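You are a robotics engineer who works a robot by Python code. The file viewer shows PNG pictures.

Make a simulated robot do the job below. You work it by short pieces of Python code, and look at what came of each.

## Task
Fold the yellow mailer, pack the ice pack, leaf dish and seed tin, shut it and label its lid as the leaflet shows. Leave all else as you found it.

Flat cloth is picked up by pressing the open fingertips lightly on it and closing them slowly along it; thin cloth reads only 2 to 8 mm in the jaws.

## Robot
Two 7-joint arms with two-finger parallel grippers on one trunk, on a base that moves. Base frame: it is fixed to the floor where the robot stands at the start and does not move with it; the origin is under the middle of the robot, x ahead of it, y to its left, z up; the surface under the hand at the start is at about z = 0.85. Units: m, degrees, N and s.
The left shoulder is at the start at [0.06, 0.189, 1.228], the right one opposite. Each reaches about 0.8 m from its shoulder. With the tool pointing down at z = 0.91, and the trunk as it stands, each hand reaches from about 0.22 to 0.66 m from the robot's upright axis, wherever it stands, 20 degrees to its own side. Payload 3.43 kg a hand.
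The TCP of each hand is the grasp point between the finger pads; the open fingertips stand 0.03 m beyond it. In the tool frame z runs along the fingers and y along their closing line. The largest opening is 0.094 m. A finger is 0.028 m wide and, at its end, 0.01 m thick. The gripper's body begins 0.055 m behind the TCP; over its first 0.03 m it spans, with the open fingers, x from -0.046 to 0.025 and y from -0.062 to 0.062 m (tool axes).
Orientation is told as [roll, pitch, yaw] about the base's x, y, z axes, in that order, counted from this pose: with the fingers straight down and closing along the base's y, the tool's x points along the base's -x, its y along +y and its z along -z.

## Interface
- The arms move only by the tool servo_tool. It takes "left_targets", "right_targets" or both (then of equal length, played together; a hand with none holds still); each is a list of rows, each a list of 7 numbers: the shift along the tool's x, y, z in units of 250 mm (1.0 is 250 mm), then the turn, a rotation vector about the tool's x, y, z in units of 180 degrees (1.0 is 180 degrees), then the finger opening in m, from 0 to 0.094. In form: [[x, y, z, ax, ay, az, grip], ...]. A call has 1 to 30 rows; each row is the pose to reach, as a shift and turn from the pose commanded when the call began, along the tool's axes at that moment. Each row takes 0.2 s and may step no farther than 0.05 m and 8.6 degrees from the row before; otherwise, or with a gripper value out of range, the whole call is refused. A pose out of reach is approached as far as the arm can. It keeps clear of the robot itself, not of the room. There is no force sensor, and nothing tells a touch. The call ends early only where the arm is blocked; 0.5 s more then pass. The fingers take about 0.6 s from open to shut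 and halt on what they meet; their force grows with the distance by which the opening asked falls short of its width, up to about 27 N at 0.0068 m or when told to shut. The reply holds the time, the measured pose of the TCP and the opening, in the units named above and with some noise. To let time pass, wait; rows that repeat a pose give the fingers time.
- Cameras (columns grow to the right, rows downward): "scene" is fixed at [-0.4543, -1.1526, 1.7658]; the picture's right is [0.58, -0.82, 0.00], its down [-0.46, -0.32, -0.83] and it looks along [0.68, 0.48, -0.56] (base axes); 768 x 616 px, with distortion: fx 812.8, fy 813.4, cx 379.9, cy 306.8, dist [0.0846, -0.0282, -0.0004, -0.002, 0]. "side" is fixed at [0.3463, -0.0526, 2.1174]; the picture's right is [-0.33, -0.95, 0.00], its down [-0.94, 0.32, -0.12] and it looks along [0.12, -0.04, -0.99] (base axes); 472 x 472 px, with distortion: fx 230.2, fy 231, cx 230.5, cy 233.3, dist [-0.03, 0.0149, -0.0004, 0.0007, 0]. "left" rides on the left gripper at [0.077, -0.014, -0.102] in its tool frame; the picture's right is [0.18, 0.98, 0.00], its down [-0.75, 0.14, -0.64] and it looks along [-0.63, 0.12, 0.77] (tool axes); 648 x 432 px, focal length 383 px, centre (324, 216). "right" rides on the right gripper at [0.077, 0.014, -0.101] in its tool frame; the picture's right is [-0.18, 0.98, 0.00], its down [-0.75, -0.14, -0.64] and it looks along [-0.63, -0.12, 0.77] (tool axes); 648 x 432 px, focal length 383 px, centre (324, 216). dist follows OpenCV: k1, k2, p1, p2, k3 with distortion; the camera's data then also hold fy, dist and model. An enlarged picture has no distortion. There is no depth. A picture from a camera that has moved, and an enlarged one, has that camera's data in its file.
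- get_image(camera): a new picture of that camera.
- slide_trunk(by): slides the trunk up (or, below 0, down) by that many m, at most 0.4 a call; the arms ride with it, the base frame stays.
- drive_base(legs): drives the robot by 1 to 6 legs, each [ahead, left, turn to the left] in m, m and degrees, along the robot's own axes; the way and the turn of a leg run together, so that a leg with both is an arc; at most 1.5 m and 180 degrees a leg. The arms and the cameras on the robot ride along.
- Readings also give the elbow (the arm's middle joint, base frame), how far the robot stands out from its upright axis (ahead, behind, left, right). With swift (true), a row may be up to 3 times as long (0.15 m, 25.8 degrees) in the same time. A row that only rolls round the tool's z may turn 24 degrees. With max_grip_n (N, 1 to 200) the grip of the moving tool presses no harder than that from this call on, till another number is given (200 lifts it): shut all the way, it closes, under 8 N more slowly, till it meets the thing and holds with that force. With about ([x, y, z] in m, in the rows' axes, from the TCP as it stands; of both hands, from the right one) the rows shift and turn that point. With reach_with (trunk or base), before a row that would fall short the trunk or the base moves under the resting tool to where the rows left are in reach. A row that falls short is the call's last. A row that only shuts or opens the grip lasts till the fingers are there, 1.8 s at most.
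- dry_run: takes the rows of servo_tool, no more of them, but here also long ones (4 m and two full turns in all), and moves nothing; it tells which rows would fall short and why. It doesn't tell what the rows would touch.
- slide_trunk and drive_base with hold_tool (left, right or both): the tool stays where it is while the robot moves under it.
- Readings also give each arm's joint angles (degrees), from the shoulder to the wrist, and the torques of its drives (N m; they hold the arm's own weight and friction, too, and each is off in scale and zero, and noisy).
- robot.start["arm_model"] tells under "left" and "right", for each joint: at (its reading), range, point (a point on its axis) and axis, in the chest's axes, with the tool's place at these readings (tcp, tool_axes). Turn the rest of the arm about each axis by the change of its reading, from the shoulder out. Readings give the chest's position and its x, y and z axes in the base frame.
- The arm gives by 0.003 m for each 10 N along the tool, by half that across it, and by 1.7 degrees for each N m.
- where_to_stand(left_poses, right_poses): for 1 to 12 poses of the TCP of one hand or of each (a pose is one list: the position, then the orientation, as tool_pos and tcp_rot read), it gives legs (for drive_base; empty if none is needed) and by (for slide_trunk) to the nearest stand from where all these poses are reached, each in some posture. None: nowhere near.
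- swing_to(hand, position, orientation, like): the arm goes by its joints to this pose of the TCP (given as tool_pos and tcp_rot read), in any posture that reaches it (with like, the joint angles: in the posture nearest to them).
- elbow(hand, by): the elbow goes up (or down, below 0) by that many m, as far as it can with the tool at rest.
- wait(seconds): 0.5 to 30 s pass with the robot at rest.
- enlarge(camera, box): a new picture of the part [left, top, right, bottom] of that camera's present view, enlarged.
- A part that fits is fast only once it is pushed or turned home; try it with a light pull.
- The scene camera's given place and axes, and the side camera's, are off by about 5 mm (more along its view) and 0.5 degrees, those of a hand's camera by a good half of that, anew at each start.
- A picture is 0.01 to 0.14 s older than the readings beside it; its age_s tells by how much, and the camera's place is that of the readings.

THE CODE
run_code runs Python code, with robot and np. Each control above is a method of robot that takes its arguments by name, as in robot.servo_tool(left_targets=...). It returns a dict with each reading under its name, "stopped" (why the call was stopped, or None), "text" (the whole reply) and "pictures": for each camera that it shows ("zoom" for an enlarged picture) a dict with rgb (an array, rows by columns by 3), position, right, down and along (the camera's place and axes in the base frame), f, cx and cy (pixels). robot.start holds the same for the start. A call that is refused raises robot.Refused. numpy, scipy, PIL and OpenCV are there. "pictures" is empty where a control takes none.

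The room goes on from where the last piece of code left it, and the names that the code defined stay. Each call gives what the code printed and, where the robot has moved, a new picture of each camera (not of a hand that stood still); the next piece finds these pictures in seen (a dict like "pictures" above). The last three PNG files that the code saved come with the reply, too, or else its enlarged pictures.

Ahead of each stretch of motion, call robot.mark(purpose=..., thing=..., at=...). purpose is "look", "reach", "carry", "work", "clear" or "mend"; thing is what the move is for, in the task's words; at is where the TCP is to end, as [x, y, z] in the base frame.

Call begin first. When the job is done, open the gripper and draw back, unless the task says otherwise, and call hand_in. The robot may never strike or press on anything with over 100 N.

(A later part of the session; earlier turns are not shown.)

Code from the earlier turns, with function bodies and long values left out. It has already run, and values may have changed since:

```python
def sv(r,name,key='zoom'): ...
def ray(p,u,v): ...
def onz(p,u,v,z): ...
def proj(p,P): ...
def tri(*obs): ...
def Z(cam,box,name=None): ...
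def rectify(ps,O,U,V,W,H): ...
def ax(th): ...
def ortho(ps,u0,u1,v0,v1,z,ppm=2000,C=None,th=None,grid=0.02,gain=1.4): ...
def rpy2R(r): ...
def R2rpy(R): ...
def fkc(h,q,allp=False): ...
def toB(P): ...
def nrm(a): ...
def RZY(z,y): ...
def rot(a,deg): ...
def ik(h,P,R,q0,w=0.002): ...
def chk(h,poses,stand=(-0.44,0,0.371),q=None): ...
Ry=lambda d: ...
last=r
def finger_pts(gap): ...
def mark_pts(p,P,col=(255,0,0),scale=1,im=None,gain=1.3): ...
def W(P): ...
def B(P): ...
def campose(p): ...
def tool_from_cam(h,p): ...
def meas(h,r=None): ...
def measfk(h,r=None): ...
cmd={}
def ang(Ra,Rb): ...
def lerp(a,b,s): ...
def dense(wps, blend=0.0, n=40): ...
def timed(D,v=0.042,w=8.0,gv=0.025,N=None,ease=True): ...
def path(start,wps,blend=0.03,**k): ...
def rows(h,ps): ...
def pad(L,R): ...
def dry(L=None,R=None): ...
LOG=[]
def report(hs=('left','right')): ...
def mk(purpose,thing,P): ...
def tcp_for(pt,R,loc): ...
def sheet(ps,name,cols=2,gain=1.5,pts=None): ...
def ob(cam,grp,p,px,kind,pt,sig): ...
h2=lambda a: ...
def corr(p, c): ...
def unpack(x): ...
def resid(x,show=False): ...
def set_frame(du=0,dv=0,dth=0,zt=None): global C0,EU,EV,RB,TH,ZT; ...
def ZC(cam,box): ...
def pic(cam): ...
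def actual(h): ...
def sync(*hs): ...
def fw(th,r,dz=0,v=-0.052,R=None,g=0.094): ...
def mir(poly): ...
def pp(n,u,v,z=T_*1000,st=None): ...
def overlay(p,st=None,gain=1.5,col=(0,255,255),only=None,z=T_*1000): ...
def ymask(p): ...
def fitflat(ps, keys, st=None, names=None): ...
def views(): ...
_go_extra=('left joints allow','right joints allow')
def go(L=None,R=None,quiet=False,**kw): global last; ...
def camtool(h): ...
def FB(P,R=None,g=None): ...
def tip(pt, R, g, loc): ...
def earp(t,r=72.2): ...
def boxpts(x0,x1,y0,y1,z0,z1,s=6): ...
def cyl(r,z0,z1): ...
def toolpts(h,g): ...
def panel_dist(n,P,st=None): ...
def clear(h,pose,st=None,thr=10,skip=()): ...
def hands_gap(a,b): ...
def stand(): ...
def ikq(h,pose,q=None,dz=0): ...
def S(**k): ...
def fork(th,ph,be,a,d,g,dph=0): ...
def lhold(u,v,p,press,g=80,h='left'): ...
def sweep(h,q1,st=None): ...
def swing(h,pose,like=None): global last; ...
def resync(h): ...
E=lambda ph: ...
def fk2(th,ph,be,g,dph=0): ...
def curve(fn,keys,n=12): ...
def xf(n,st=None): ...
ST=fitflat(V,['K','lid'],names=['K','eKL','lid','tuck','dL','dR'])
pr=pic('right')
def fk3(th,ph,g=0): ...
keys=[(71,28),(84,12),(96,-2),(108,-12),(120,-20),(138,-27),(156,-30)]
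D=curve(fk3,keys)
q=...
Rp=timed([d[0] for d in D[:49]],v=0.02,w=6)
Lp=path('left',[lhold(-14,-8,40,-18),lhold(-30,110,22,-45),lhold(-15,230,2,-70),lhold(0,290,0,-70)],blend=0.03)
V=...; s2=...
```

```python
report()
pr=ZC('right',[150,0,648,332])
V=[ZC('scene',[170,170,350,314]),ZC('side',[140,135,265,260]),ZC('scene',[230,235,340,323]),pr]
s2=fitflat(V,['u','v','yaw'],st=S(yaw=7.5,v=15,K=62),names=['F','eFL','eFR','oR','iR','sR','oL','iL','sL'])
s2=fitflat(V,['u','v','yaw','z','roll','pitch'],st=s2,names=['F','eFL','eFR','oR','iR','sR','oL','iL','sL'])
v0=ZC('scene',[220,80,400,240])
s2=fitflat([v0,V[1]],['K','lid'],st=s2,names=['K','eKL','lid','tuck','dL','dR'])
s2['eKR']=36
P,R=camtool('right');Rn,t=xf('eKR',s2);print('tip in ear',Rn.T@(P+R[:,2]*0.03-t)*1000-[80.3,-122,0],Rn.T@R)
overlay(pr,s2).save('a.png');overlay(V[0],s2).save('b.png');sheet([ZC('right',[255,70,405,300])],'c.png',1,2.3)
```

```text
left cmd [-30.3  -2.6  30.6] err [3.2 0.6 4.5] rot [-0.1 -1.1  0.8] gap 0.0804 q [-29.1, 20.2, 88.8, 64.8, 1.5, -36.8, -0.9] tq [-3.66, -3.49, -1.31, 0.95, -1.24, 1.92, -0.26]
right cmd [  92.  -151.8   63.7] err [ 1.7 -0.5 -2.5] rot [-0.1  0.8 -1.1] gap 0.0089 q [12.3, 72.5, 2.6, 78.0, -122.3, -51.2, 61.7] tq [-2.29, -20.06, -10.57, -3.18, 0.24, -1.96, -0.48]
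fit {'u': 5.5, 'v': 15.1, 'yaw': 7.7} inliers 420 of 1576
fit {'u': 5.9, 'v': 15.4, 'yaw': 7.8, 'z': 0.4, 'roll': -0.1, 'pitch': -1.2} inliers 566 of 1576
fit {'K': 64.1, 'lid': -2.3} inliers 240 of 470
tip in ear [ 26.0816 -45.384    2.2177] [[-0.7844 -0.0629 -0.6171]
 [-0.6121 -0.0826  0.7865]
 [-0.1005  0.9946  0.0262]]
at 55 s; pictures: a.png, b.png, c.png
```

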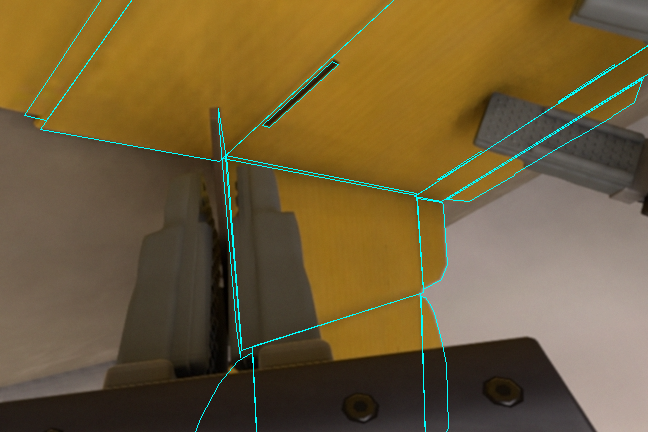

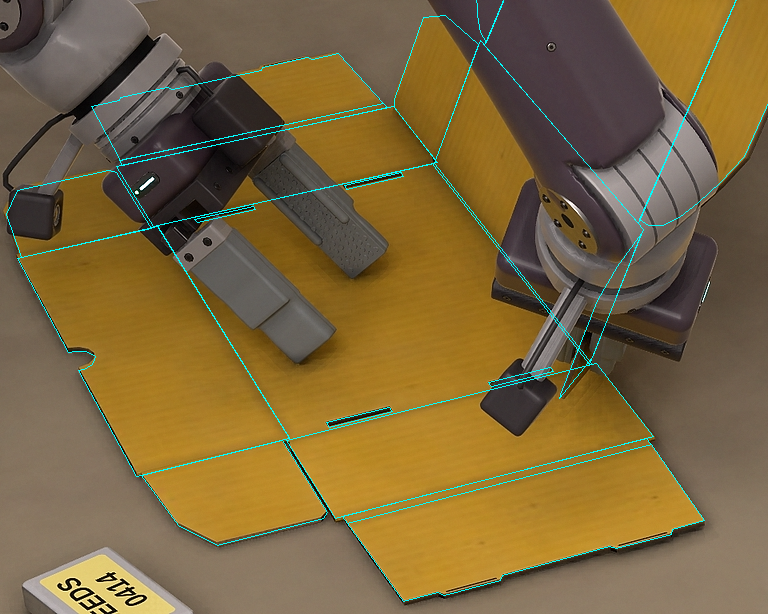

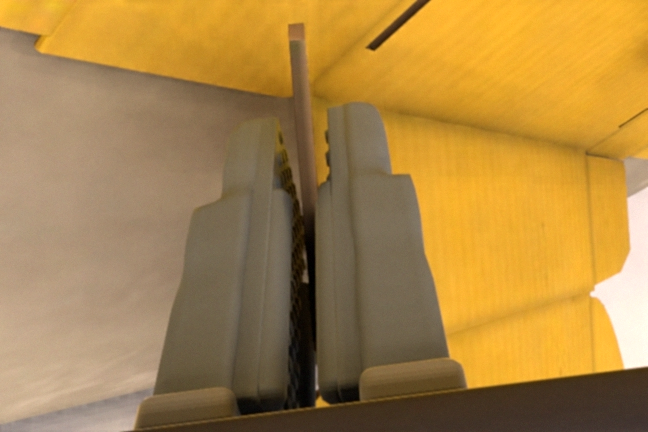

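```python
ST.update(u=5.5,v=15.1,yaw=7.7,K=65,lid=-1,eKR=24)
P,R,g=cmd['right']
Rp=[(P,R,0.025),(P-R[:,1]*0.004,R,0.044),(P-R[:,1]*0.006,R,0.044)]
mk('mend','yellow mailer (regrip back right ear)',Rp[-1][0])
go(None,Rp)
pr=ZC('right',[150,0,648,332])
V=[ZC('scene',[170,170,350,314]),ZC('side',[140,135,265,260]),ZC('scene',[230,235,340,323]),pr]
FLAT=['F','eFL','eFR','oR','iR','sR','oL','iL','sL']
ST=fitflat(V,['u','v','yaw'],names=FLAT)
ST=fitflat([ZC('scene',[220,80,400,240]),V[1]],['K','lid'],names=['K','eKL','lid','tuck','dL','dR'])
overlay(pr).save('a.png')
```

```text
t 56.0 chest [-435.9   -2.1  386.1]
right cmd [  97.3 -154.1   61.9] err [-0.6  1.2  0.5] rot [-0.2  0.1 -0.3] gap 0.0438 q [12.2, 73.3, 2.1, 76.6, -123.1, -51.7, 62.0] tq [0.33, -17.43, -8.85, -2.49, 0.25, -0.53, 0.01]
fit {'u': 4.6, 'v': 14.4, 'yaw': 7.7} inliers 554 of 1576
fit {'K': 56.4, 'lid': -1.2} inliers 282 of 470
at 56 s; pictures: scene, right, side, a.png
```

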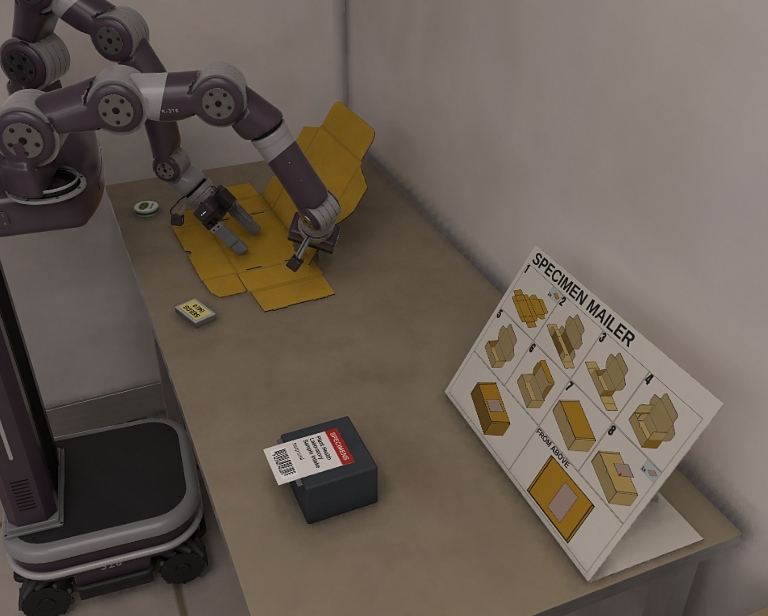

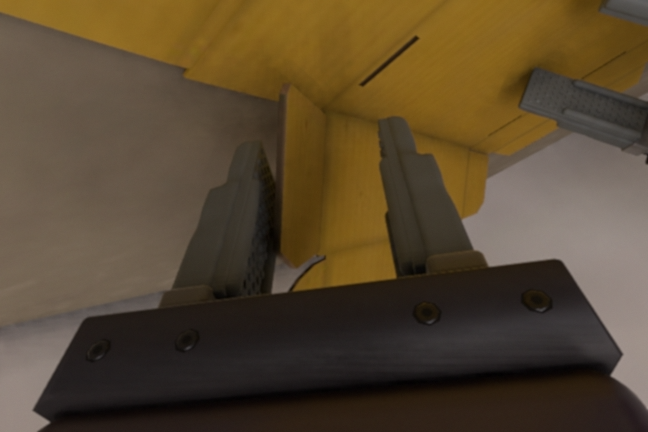

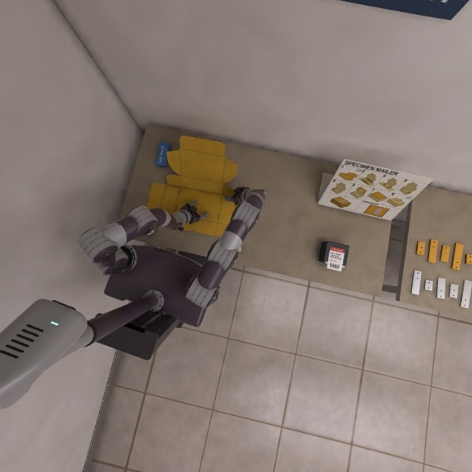

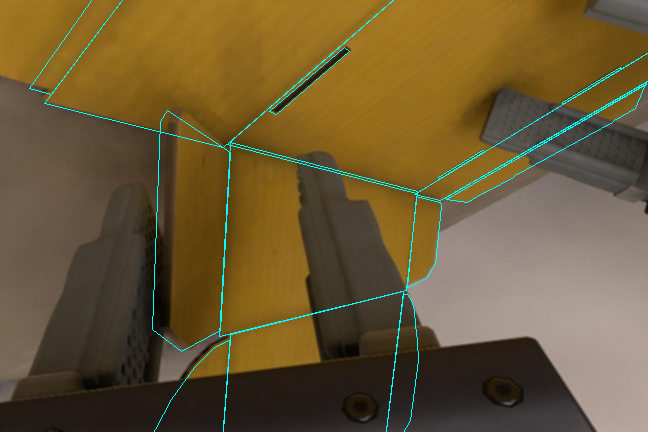

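```python
ST['eKR']=27
g0=fk3(56,25,44)[0];print(ikq('right',g0),clear('right',g0,S(K=56,eKR=25),thr=20))
P,R,g=cmd['right']
Rp=path('right',[(P-R[:,1]*0.008,lerp(cmd['right'],g0,0.3)[1],0.044),g0],blend=0.004,w=6,v=0.015)
print([clear('right',p,thr=5) for p in Rp])
mk('mend','yellow mailer (regrip back right ear)',Rp[-1][0])
go(None,Rp)
pr=ZC('right',[150,0,648,332]);V=[ZC('scene',[220,80,400,240]),ZC('side',[140,135,265,260])]
ST=fitflat(V,['K','lid'],names=['K','eKL','lid','tuck','dL','dR'])
overlay(pr).save('a.png')
```

```text
(array([   9.3049,   91.3772,   -7.6695,   48.0552, -140.7133,  -74.9258,   91.7104]), np.float64(0.00027512480442647966)) ['f-/table 17']
[[], [], [], []]
t 57.3 chest [-435.9   -2.1  386.1]
right cmd [ 119.6 -143.7   61.6] err [-1.6 -1.2  0.5] rot [-0.   0.1 -0.2] gap 0.0438 q [9.6, 90.6, -8.0, 50.3, -140.6, -74.1, 91.0] tq [0.22, -18.53, -9.46, -3.46, 0.42, -0.5, 0.04]
fit {'K': 49.6, 'lid': -2.8} inliers 246 of 470
at 57 s; pictures: scene, right, side, a.png
```

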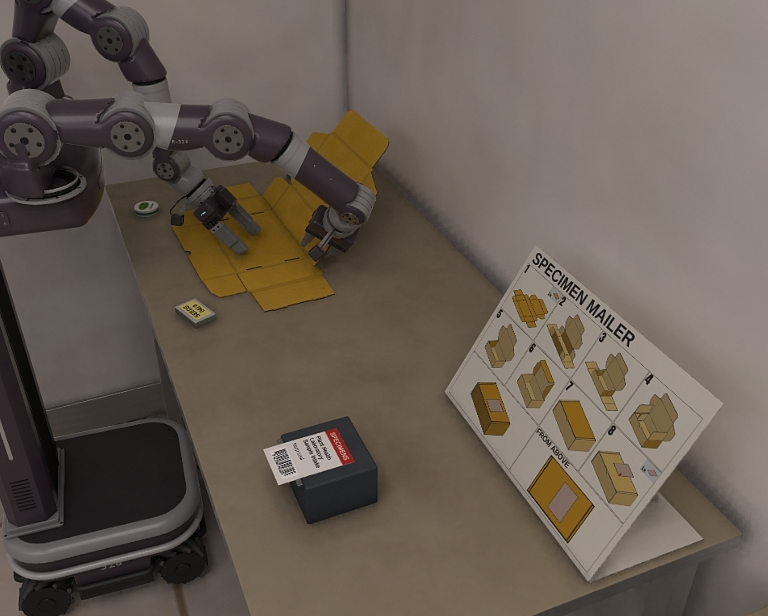

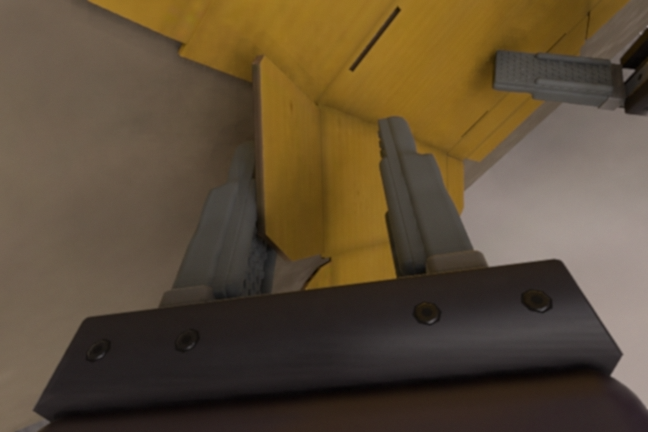

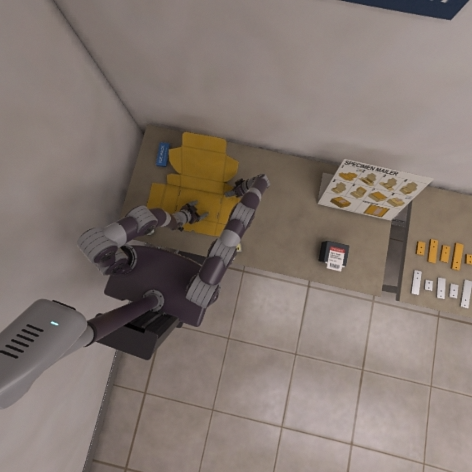

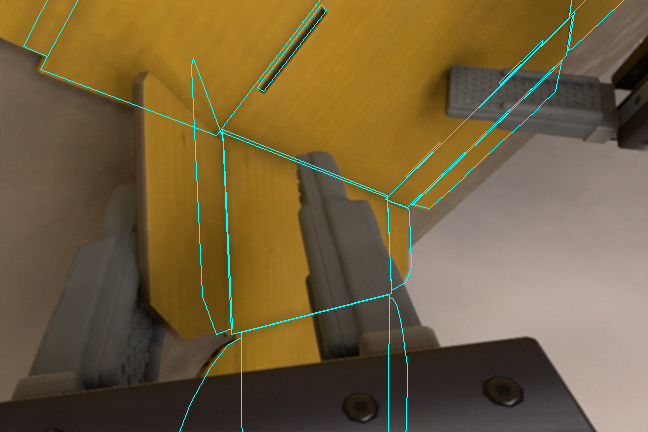

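```python
P,R,g=cmd['right']
mk('mend','yellow mailer (free the back right ear)',P)
go(None,[(P,R,0.07)])
pr=ZC('right',[100,0,648,365]);V=[ZC('scene',[220,80,400,240]),ZC('side',[140,135,265,260])]
ST['K']=48;ST=fitflat(V,['K','lid'],names=['K','eKL','lid','tuck','dL','dR'])
ST['eKR']=10
overlay(pr).save('a.png');overlay(V[0]).save('b.png')
```

```text
t 57.8 chest [-435.9   -2.1  386.1]
right cmd [ 119.6 -143.7   61.6] err [-0.2 -0.1  0.6] rot [-0.   0.1 -0.3] gap 0.0696 q [9.6, 91.1, -8.2, 49.6, -140.6, -74.4, 91.2] tq [0.25, -19.16, -9.8, -3.57, 0.4, -0.47, 0.0]
fit {'K': 48.1, 'lid': -2.7} inliers 257 of 470
at 58 s; pictures: scene, right, side, a.png, b.png
```

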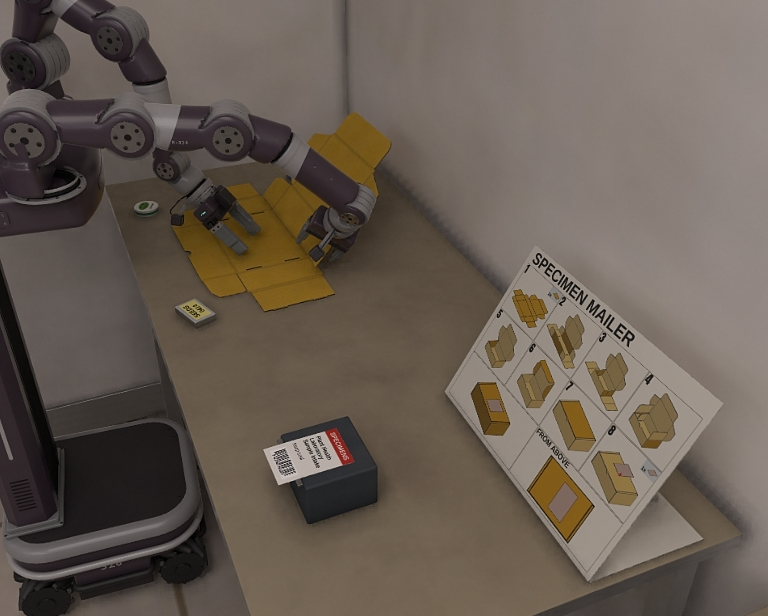

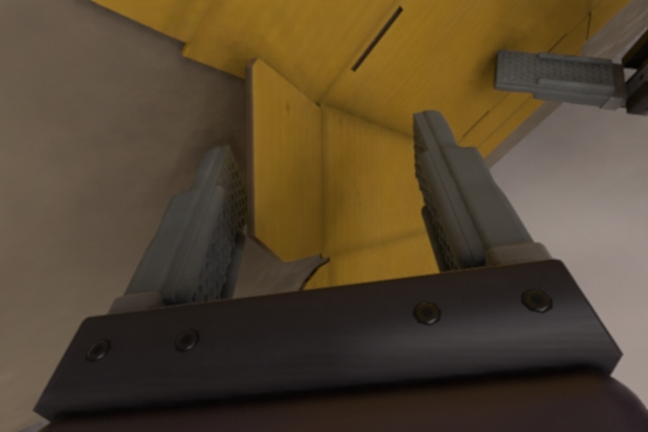

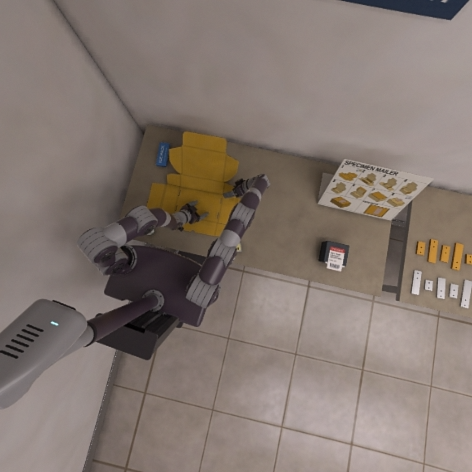

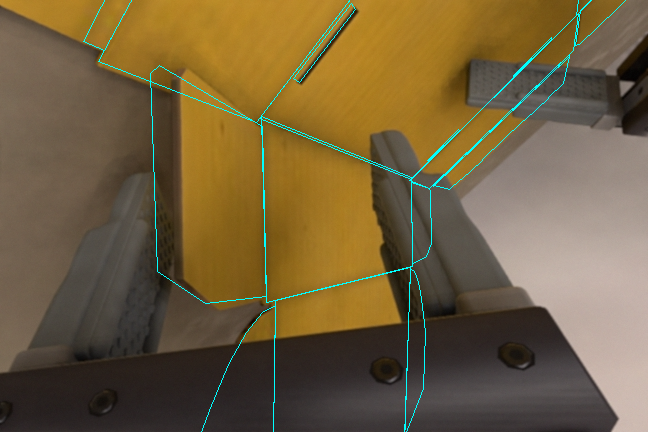

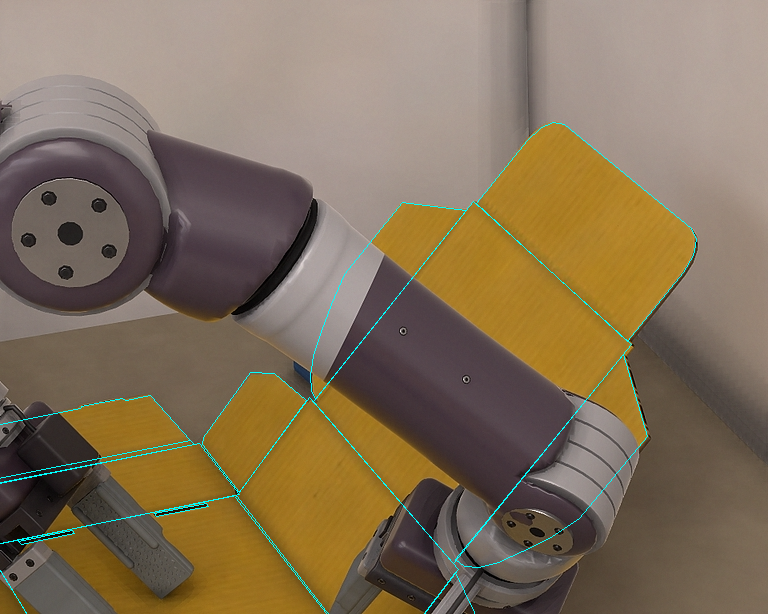

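```python
ST['eKR']=15
g0=fk3(52,19,36)[0];print(ikq('right',g0))
Rp=path('right',[g0,fk3(52,19,14)[0]],blend=0,w=5,gv=0.014)+[fk3(52,19,0)[0]]
mk('reach','yellow mailer (back right ear)',Rp[-1][0])
go(None,Rp)
pr=ZC('right',[150,0,648,332]);V=[ZC('scene',[220,80,400,240]),ZC('side',[140,135,265,260]),ZC('scene',[170,190,350,334])]
ST=fitflat(V,['u','v','yaw'],names=FLAT);ST['K']=51;ST['eKR']=19
ST=fitflat(V,['K','lid'],names=['K','eKL','lid','tuck','dL','dR'])
P,R=camtool('right');Rn,t=xf('eKR');print('tip in ear',Rn.T@(P+R[:,2]*0.03-t)*1000-[80.3,-122,0],Rn.T@R)
overlay(pr).save('a.png')
Ld=[cmd['left']]+curve(lambda u,v,p,pr:lhold(u,v,p,pr),[(-13,-10,41,-4),(-18,10,38,-25),(-30,110,22,-50),(-25,220,6,-68),(-10,295,0,-70)])
Lp=timed(Ld,w=7);print(len(Lp));dry(Lp,None)
```

```text
(array([   9.2804,  108.2048,  -12.3107,   19.6176, -142.2184,  -92.8537,  100.6955]), np.float64(9.37994224862396))
EXTRA ['right hand out of reach, approached as far as the arm can: row 4 (row 4: the arm is stretched; short by 0.004 m and 2.0 degrees)']
t 58.8 chest [-436.    -2.1  386.1]
right cmd [ 128.2 -144.7   57.3] err [-5.1  0.3  1.9] rot [-1.  -1.5 -1.6] gap 0.03 q [9.4, 104.7, -13.0, 28.3, -142.3, -88.9, 98.1] tq [0.18, -17.93, -10.16, -4.56, 0.52, -0.6, 0.03]
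fit {'u': 4.4, 'v': 14.6, 'yaw': 7.7} inliers 377 of 1182
fit {'K': 48.9, 'lid': -4.2} inliers 239 of 705
tip in ear [ 34.9754 -33.9284   7.6753] [[-0.761  -0.0708 -0.6449]
 [-0.648   0.0346  0.7609]
 [-0.0315  0.9969 -0.0722]]
11
dry 11 rows: every row is in reach
at 59 s; pictures: scene, right, side, a.png
```

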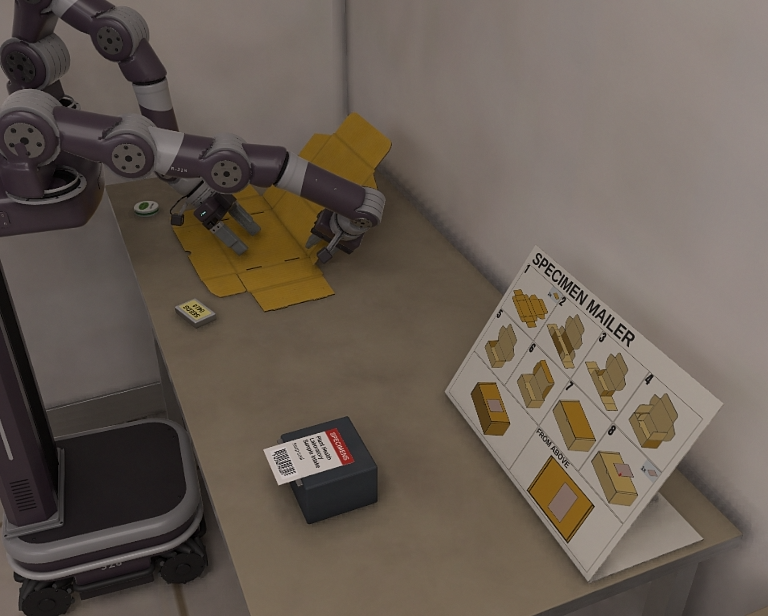

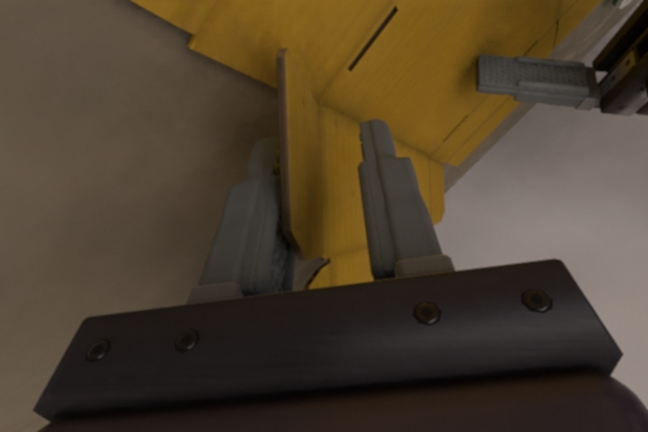

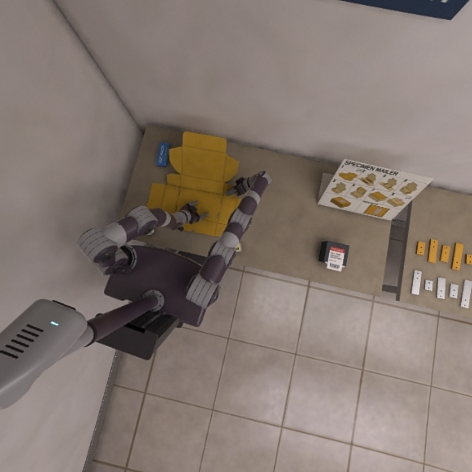

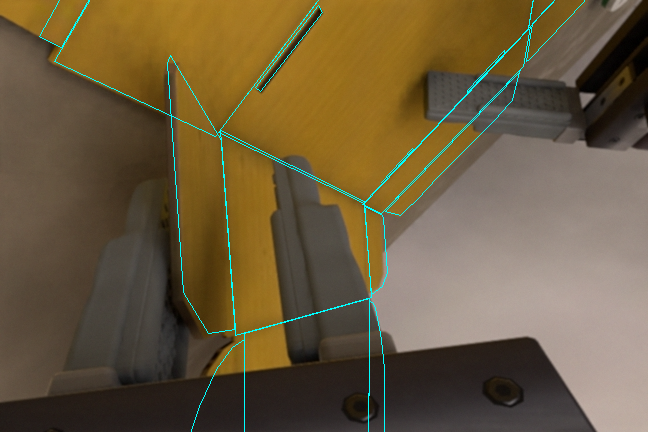

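```python
def go(L=None,R=None,quiet=False,**kw):
    global last
    L,R,n=pad(L,R);nc=int(np.ceil(n/30));cuts=np.round(np.linspace(0,n,nc+1)).astype(int)
    for a,b in zip(cuts,cuts[1:]):
        k=dict(kw)
        if L:k['left_targets']=rows('left',L[a:b])
        if R:k['right_targets']=rows('right',R[a:b])
        last=robot.servo_tool(**k);LOG.append(last)
        if L:cmd['left']=L[b-1]
        if R:cmd['right']=R[b-1]
        extra=[l for l in last['text'].split('\n') if not l.startswith(('t:','left_','right_','trunk travel','robot x','stands out','chest')+_go_extra)]
        if extra: print('EXTRA',extra)
        if last['stopped'] or any('out of reach' in l for l in extra):
            report();raise RuntimeError('stopped')
    if not quiet: print('t',last['t'],'chest',np.round(B(last['chest position'])*1000,1));report([h for h,x in (('left',L),('right',R)) if x])
resync('right');cmd['right']=(cmd['right'][0],cmd['right'][1],0.03)
ST.update(K=52,lid=-2)
Rp=[lerp(cmd['right'],fk3(54,22,14)[0],0.6),fk3(54,22,12)[0],fk3(54,22,0)[0]]
mk('reach','yellow mailer (back right ear)',Rp[-1][0])
go(None,Rp)
pr=ZC('right',[150,0,648,332]);V=[ZC('scene',[220,80,400,240]),ZC('side',[140,135,265,260]),ZC('scene',[170,190,350,334])]
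ST=fitflat(V,['u','v','yaw'],names=FLAT);ST['K']=53;ST['eKR']=22
ST=fitflat(V,['K'],names=['K','eKL','lid','tuck','dL','dR'])
P,R=camtool('right');Rn,t=xf('eKR');print('tip in ear',Rn.T@(P+R[:,2]*0.03-t)*1000-[80.3,-122,0],Rn.T@R)
overlay(pr).save('a.png')
```

```text
t 60.0 chest [-435.5   -2.4  386. ]
right cmd [ 123.8 -144.1   59.6] err [ 2.  -0.4 -1.6] rot [-0.1  0.5  0.2] gap 0.0063 q [9.4, 103.0, -12.7, 31.3, -142.5, -86.8, 97.7] tq [-1.25, -20.81, -11.07, -4.57, 1.23, -0.86, 0.01]
fit {'u': 4.7, 'v': 15.3, 'yaw': 8.4} inliers 377 of 1182
fit {'K': 54.9} inliers 260 of 705
tip in ear [ 35.2307 -35.4751   1.0233] [[-0.74    0.026  -0.6721]
 [-0.6721  0.0091  0.7404]
 [ 0.0254  0.9996  0.0107]]
at 60 s; pictures: scene, right, side, a.png
```

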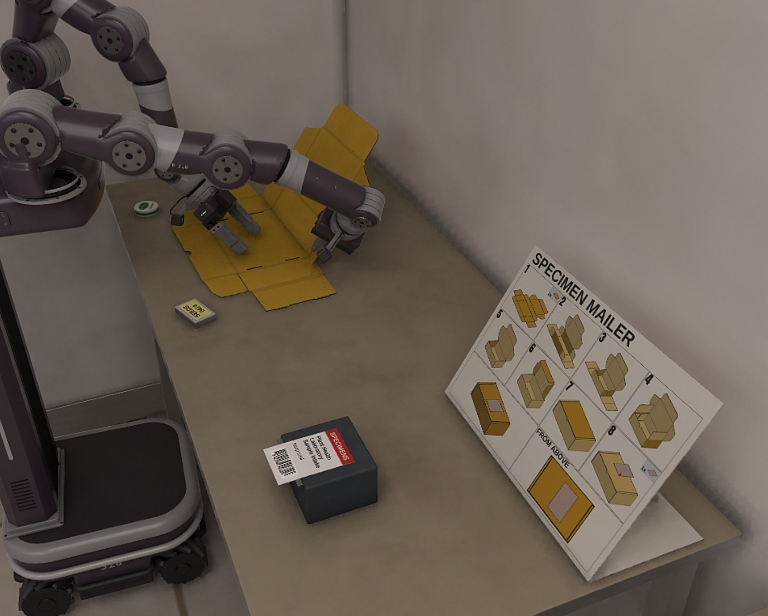

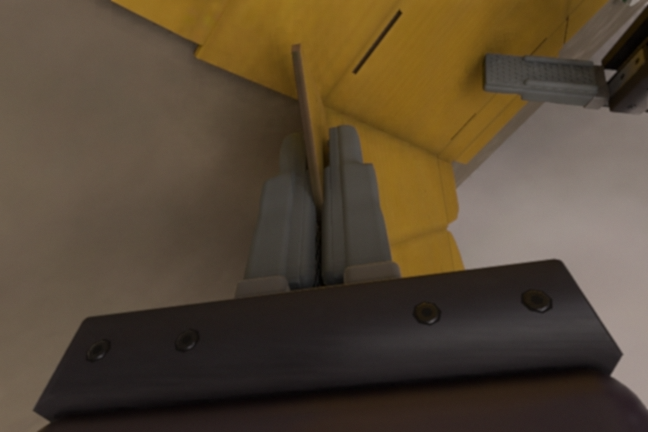

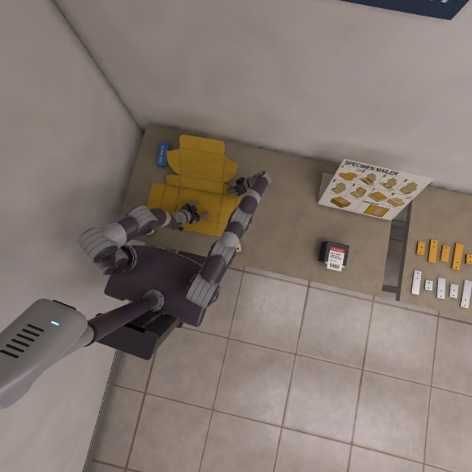

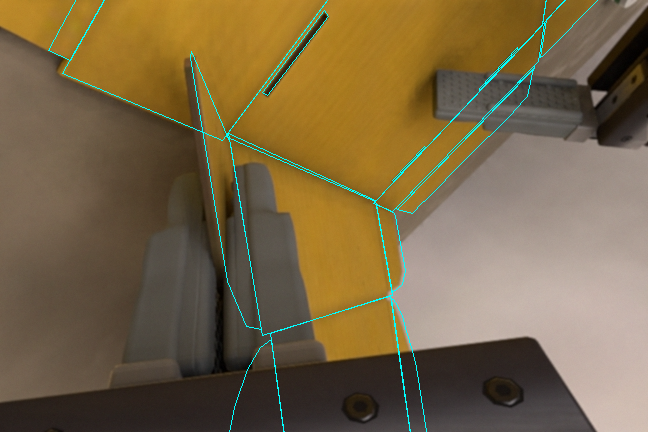

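```python
ST['lid']=0
def fk3(th,ph,g=0): return fork(th,ph,42,35.5,35,g)
keys=[(55,22),(70,17),(84,9),(96,-2),(108,-12),(120,-20),(138,-27),(156,-30),(176,-33)]
D=curve(fk3,keys);q=None
Rp=timed([cmd['right']]+[d[0] for d in D[2:61]],v=0.02,w=6)
print(len(Rp),len(Lp),[clear('left',p,S(K=55+65*min(1,(i+1)/len(Rp))),thr=15,skip=['floor','table']) for i,p in enumerate(Lp)])
for d in D[60::12]: q,e=ikq('right',d[0],np.array([14,72,7,75,-121,-55,-9.]) if q is None else q);print(np.round(q),round(e,1),clear('right',d[0],d[1],thr=20,skip=[('f+','eKR'),('f-','eKR')]),clear('left',Lp[-1],d[1],thr=25))
if dry(Lp,Rp):
    mk('work','over-fold back wall',Rp[-1][0])
    go(Lp,Rp)
    ST['K']=119;ST['eKR']=-20
    V=[ZC('scene',[150,110,400,320]),ZC('side',[140,135,265,260])]
    s2=fitflat(V,['u','v','yaw'],names=FLAT);s2=fitflat(V,['K'],st=s2,names=['K','eKL','lid','tuck','dL','dR'])
    overlay(V[0],s2).save('a.png');overlay(pic('right'),s2,only=['eKR','K','floor']).save('b.png')
```

```text
15 11 [[], [], [], [], [], [], [], [], [], [], []]
[  12.   76.    4.   69. -125.  -58.   -5.] 0.0 [] []
[  13.   67.   14.   78. -109.  -49.  -39.] 0.0 [] []
[ 15.  61.  27.  81. -87. -51. -76.] 0.0 [] []
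[  18.   63.   37.   78.  -72.  -62. -108.] 0.0 ['body/table 12', 'body/oR 16', 'body/sR 11', 'body/iR 9', 'f+/table 10', 'f+/oR 8', 'f-/table 18', 'f-/oR 16'] []
dry 15 rows: every row is in reach
t 63.6 chest [-434.9   -0.5  387.5]
left cmd [-10.  295.  102.5] err [-1.2 -1.7 -5.9] rot [ 0.  -0.1 -0.1] gap 0.0801 q [16.0, 21.0, 60.5, 70.0, 0.0, 28.2, 0.1] tq [0.31, -13.49, -9.35, -3.41, -0.11, 0.19, -0.25]
right cmd [  99.1 -148.5   59.2] err [ 1.5 -0.1  0.9] rot [0.1 0.7 0. ] gap 0.0063 q [12.6, 70.3, 16.3, 60.7, -126.2, -59.1, -2.9] tq [0.32, -17.55, -9.14, -3.19, 0.27, -0.43, -0.06]
fit {'u': 0.4, 'v': 17.5, 'yaw': 8.3} inliers 353 of 788
fit {'K': 118.4} inliers 114 of 470
at 64 s; pictures: scene, right, left, side, a.png, b.png
```

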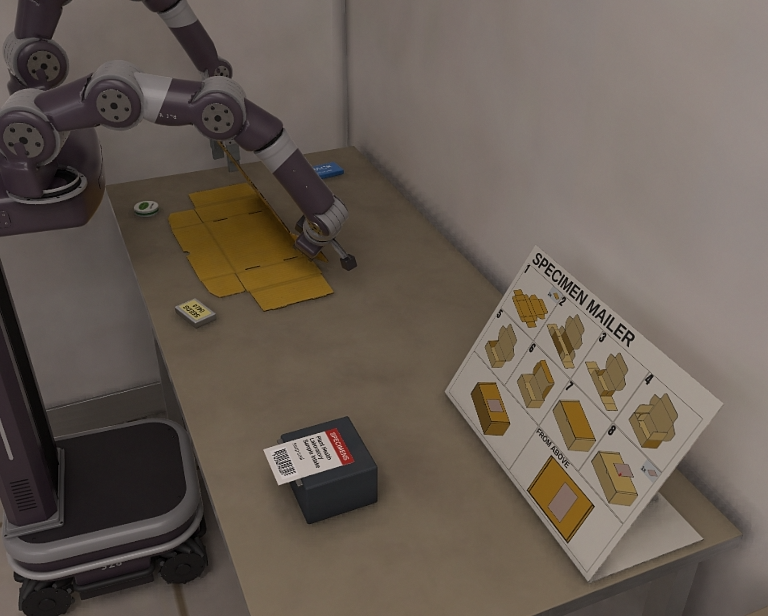

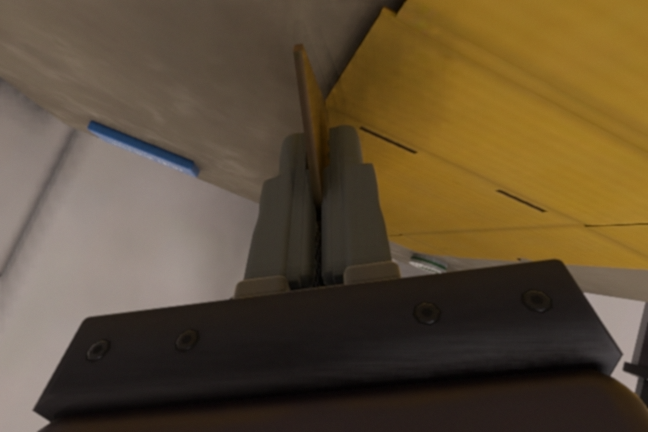

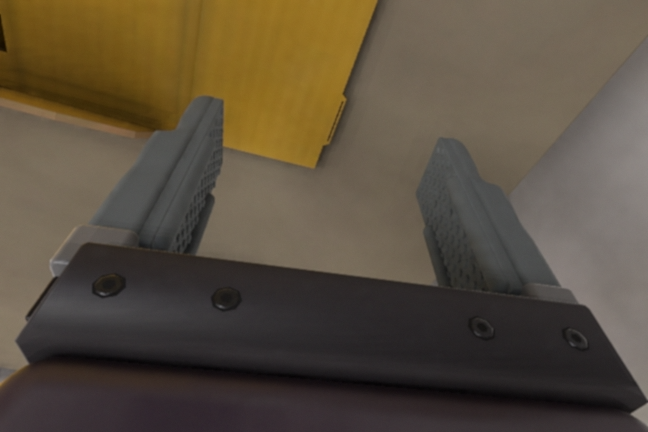

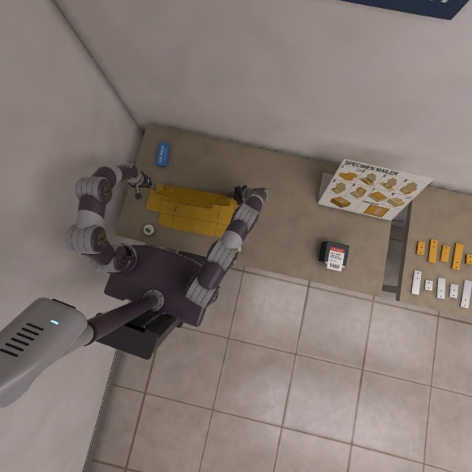

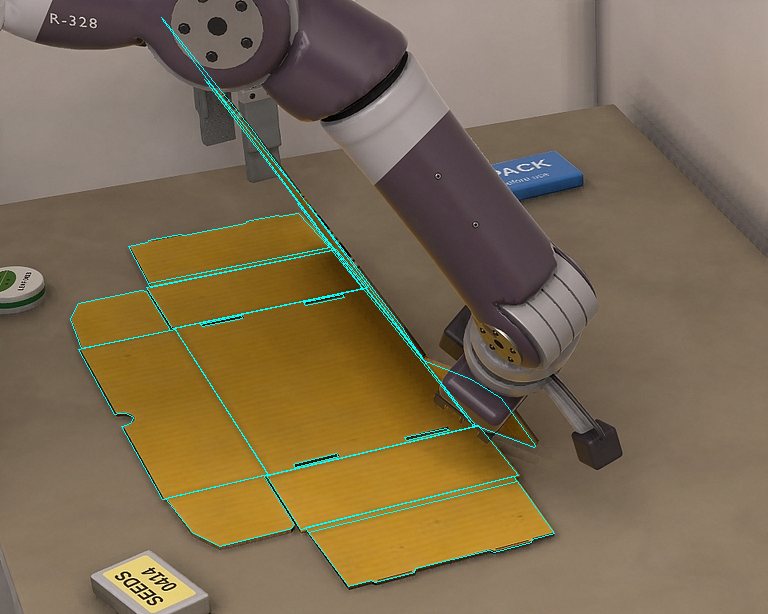

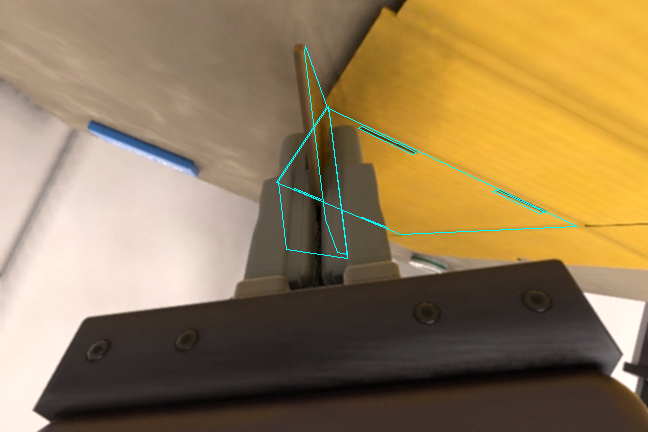

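```python
sync('left')
ST.update(u=2.5,v=16.5,yaw=8.3)
D=curve(fk3,keys[5:])
Rp=timed([cmd['right']]+[d[0] for d in D[2:]],v=0.02,w=7)
if dry(None,Rp):
    mk('work','over-fold back wall flat',Rp[-1][0])
    go(None,Rp)
    ST['K']=174;ST['eKR']=-33
    V=[ZC('scene',[120,180,350,364]),ZC('side',[140,155,265,280])]
    s2=fitflat(V,['u','v','yaw'],names=['oR','iR','sR','oL','iL','sL']);s2=fitflat(V,['K','lid'],st=s2,names=['K','eKL','lid','tuck','dL','dR'])
    overlay(V[0],s2).save('a.png')
```

```text
sync left [-2.2 -1.9 -5.1]
dry 10 rows: every row is in reach
t 66.1 chest [-434.2   -1.5  386.8]
right cmd [  53.8 -147.9   36.3] err [ 3.4 -2.9  3.1] rot [0.2 3.3 0.6] gap 0.0211 q [18.4, 54.7, 51.1, 66.2, -77.2, -59.3, -98.4] tq [-0.95, -7.41, -3.61, -0.24, -0.82, 0.63, -1.25]
fit {'u': -9.5, 'v': 29.3, 'yaw': 6.3} inliers 101 of 460
fit {'K': 220.1, 'lid': -69.0} inliers 67 of 470
at 66 s; pictures: scene, right, side, a.png
```

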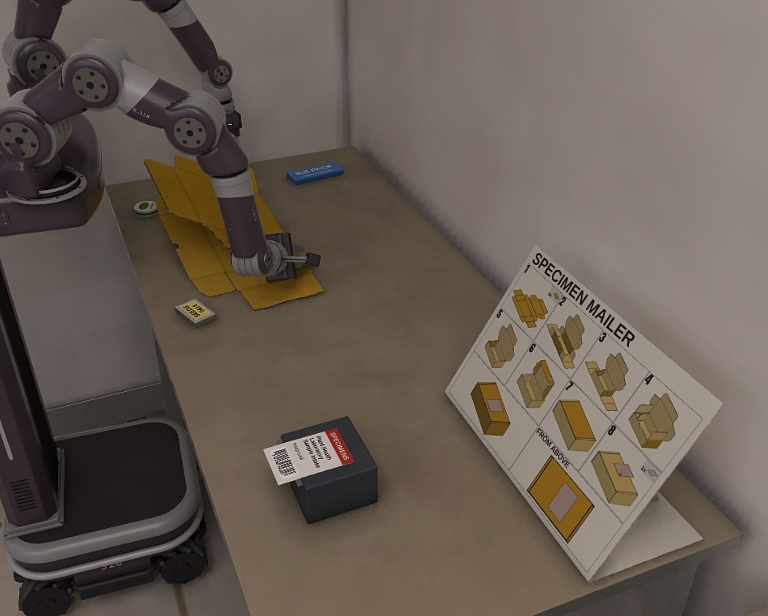

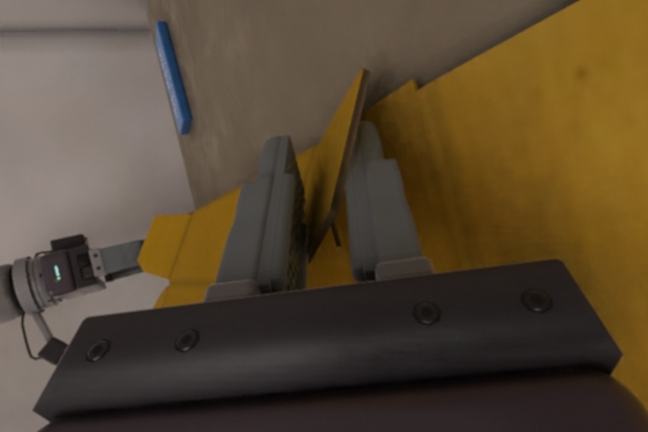

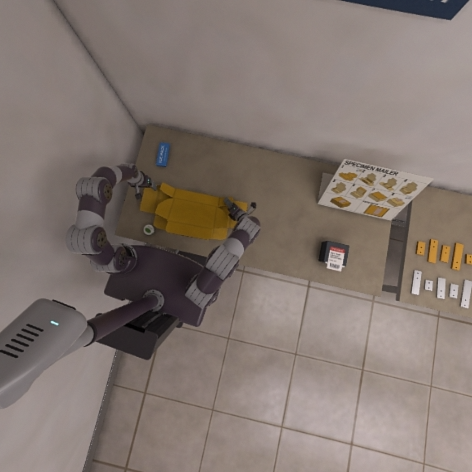

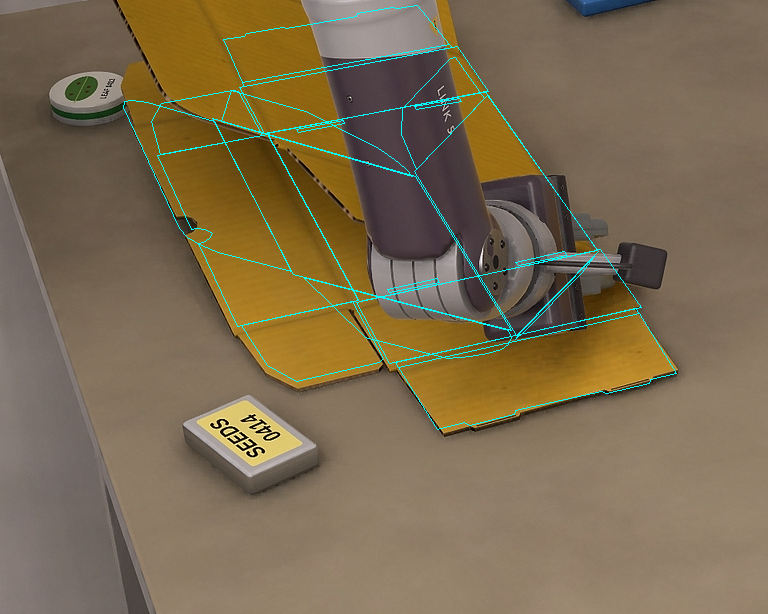

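```python
V=[ZC('scene',[120,130,350,314]),ZC('side',[130,155,265,270]),ZC('scene',[170,220,340,356])]
best=None
import io,contextlib
def qfit(*a,**k):
    f=io.StringIO()
    with contextlib.redirect_stdout(f): s=fitflat(*a,**k)
    return s,int(f.getvalue().split('inliers')[1].split()[0])
for K0 in (135,145,155):
  for r0 in (3,7):
    s,n=qfit(V,['u','v','yaw','z','roll','pitch','K'],st=S(u=-12,v=20,yaw=8,K=K0,roll=r0,z=r0*2.2,lid=0,eKR=-30))
    if best is None or n>best[1]: best=(s,n)
s2=best[0];print(best[1],{k:round(s2[k],1) for k in ['u','v','yaw','z','roll','pitch','K']})
overlay(V[0],s2).save('a.png');sheet([ZC('side',[130,155,265,270])],'b.png',1);sheet([pic('left')],'c.png',1)
```

```text
441 {'u': -17.7, 'v': 24.5, 'yaw': 7.9, 'z': 1.2, 'roll': -0.1, 'pitch': -0.8, 'K': 148.2}
at 68 s; pictures: a.png, b.png, c.png
```

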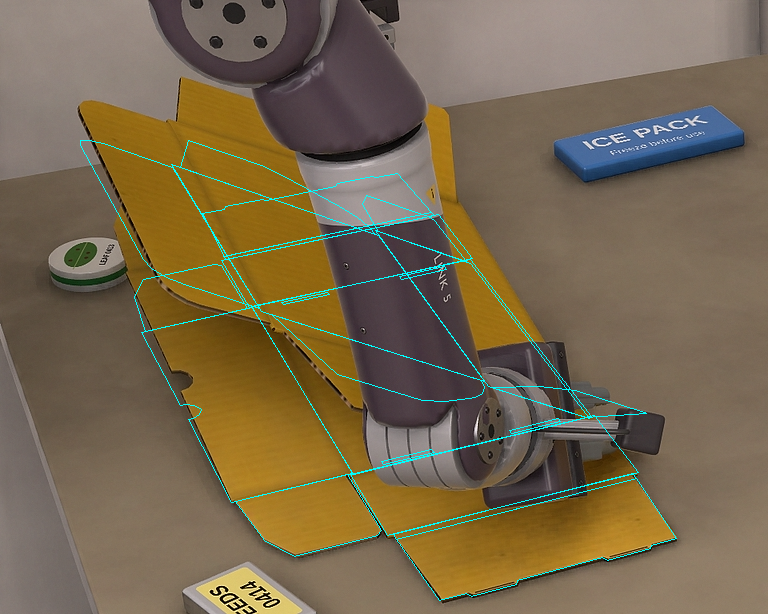

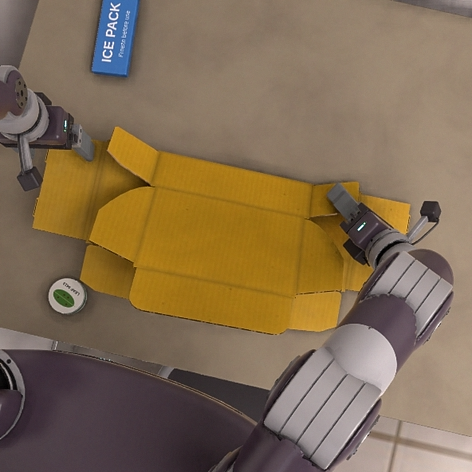

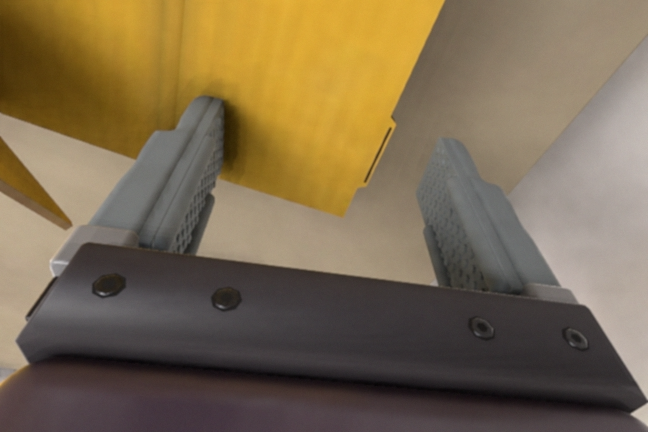

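```python
D=curve(fk3,[(176,-33),(156,-28),(138,-22),(122,-14)])
Rp=timed([cmd['right']]+[d[0] for d in D[2:]],v=0.02,w=7)
mk('work','let back wall come back',Rp[-1][0])
go(None,Rp)
V=[ZC('scene',[120,110,350,320]),ZC('side',[130,150,265,270])]
ST['K']=120;ST['eKR']=-14;ST['eKL']=-10
s2,n=qfit(V,['u','v','yaw'],st=S(u=-10,v=24),names=FLAT);print(n,s2['u'],s2['v'],s2['yaw'])
s2=fitflat(V,['K'],st=s2,names=['K','lid','tuck','dL','dR'])
overlay(V[0],s2).save('a.png');overlay(pic('right'),s2,only=['eKR','K','floor']).save('b.png')
```

```text
t 70.9 chest [-433.    -0.4  387.8]
right cmd [  90.1 -150.2   55.7] err [ 4.1 -1.9  1.1] rot [-0.3  0.   0.5] gap 0.0068 q [14.4, 67.6, 20.5, 64.3, -117.9, -56.9, -10.2] tq [0.73, -16.07, -8.53, -2.75, 0.18, -0.94, 0.14]
36 5.869874623395177 21.576143976533615 8.451628523357329
fit {'K': 121.1} inliers 16 of 368
at 71 s; pictures: scene, right, side, a.png, b.png
```

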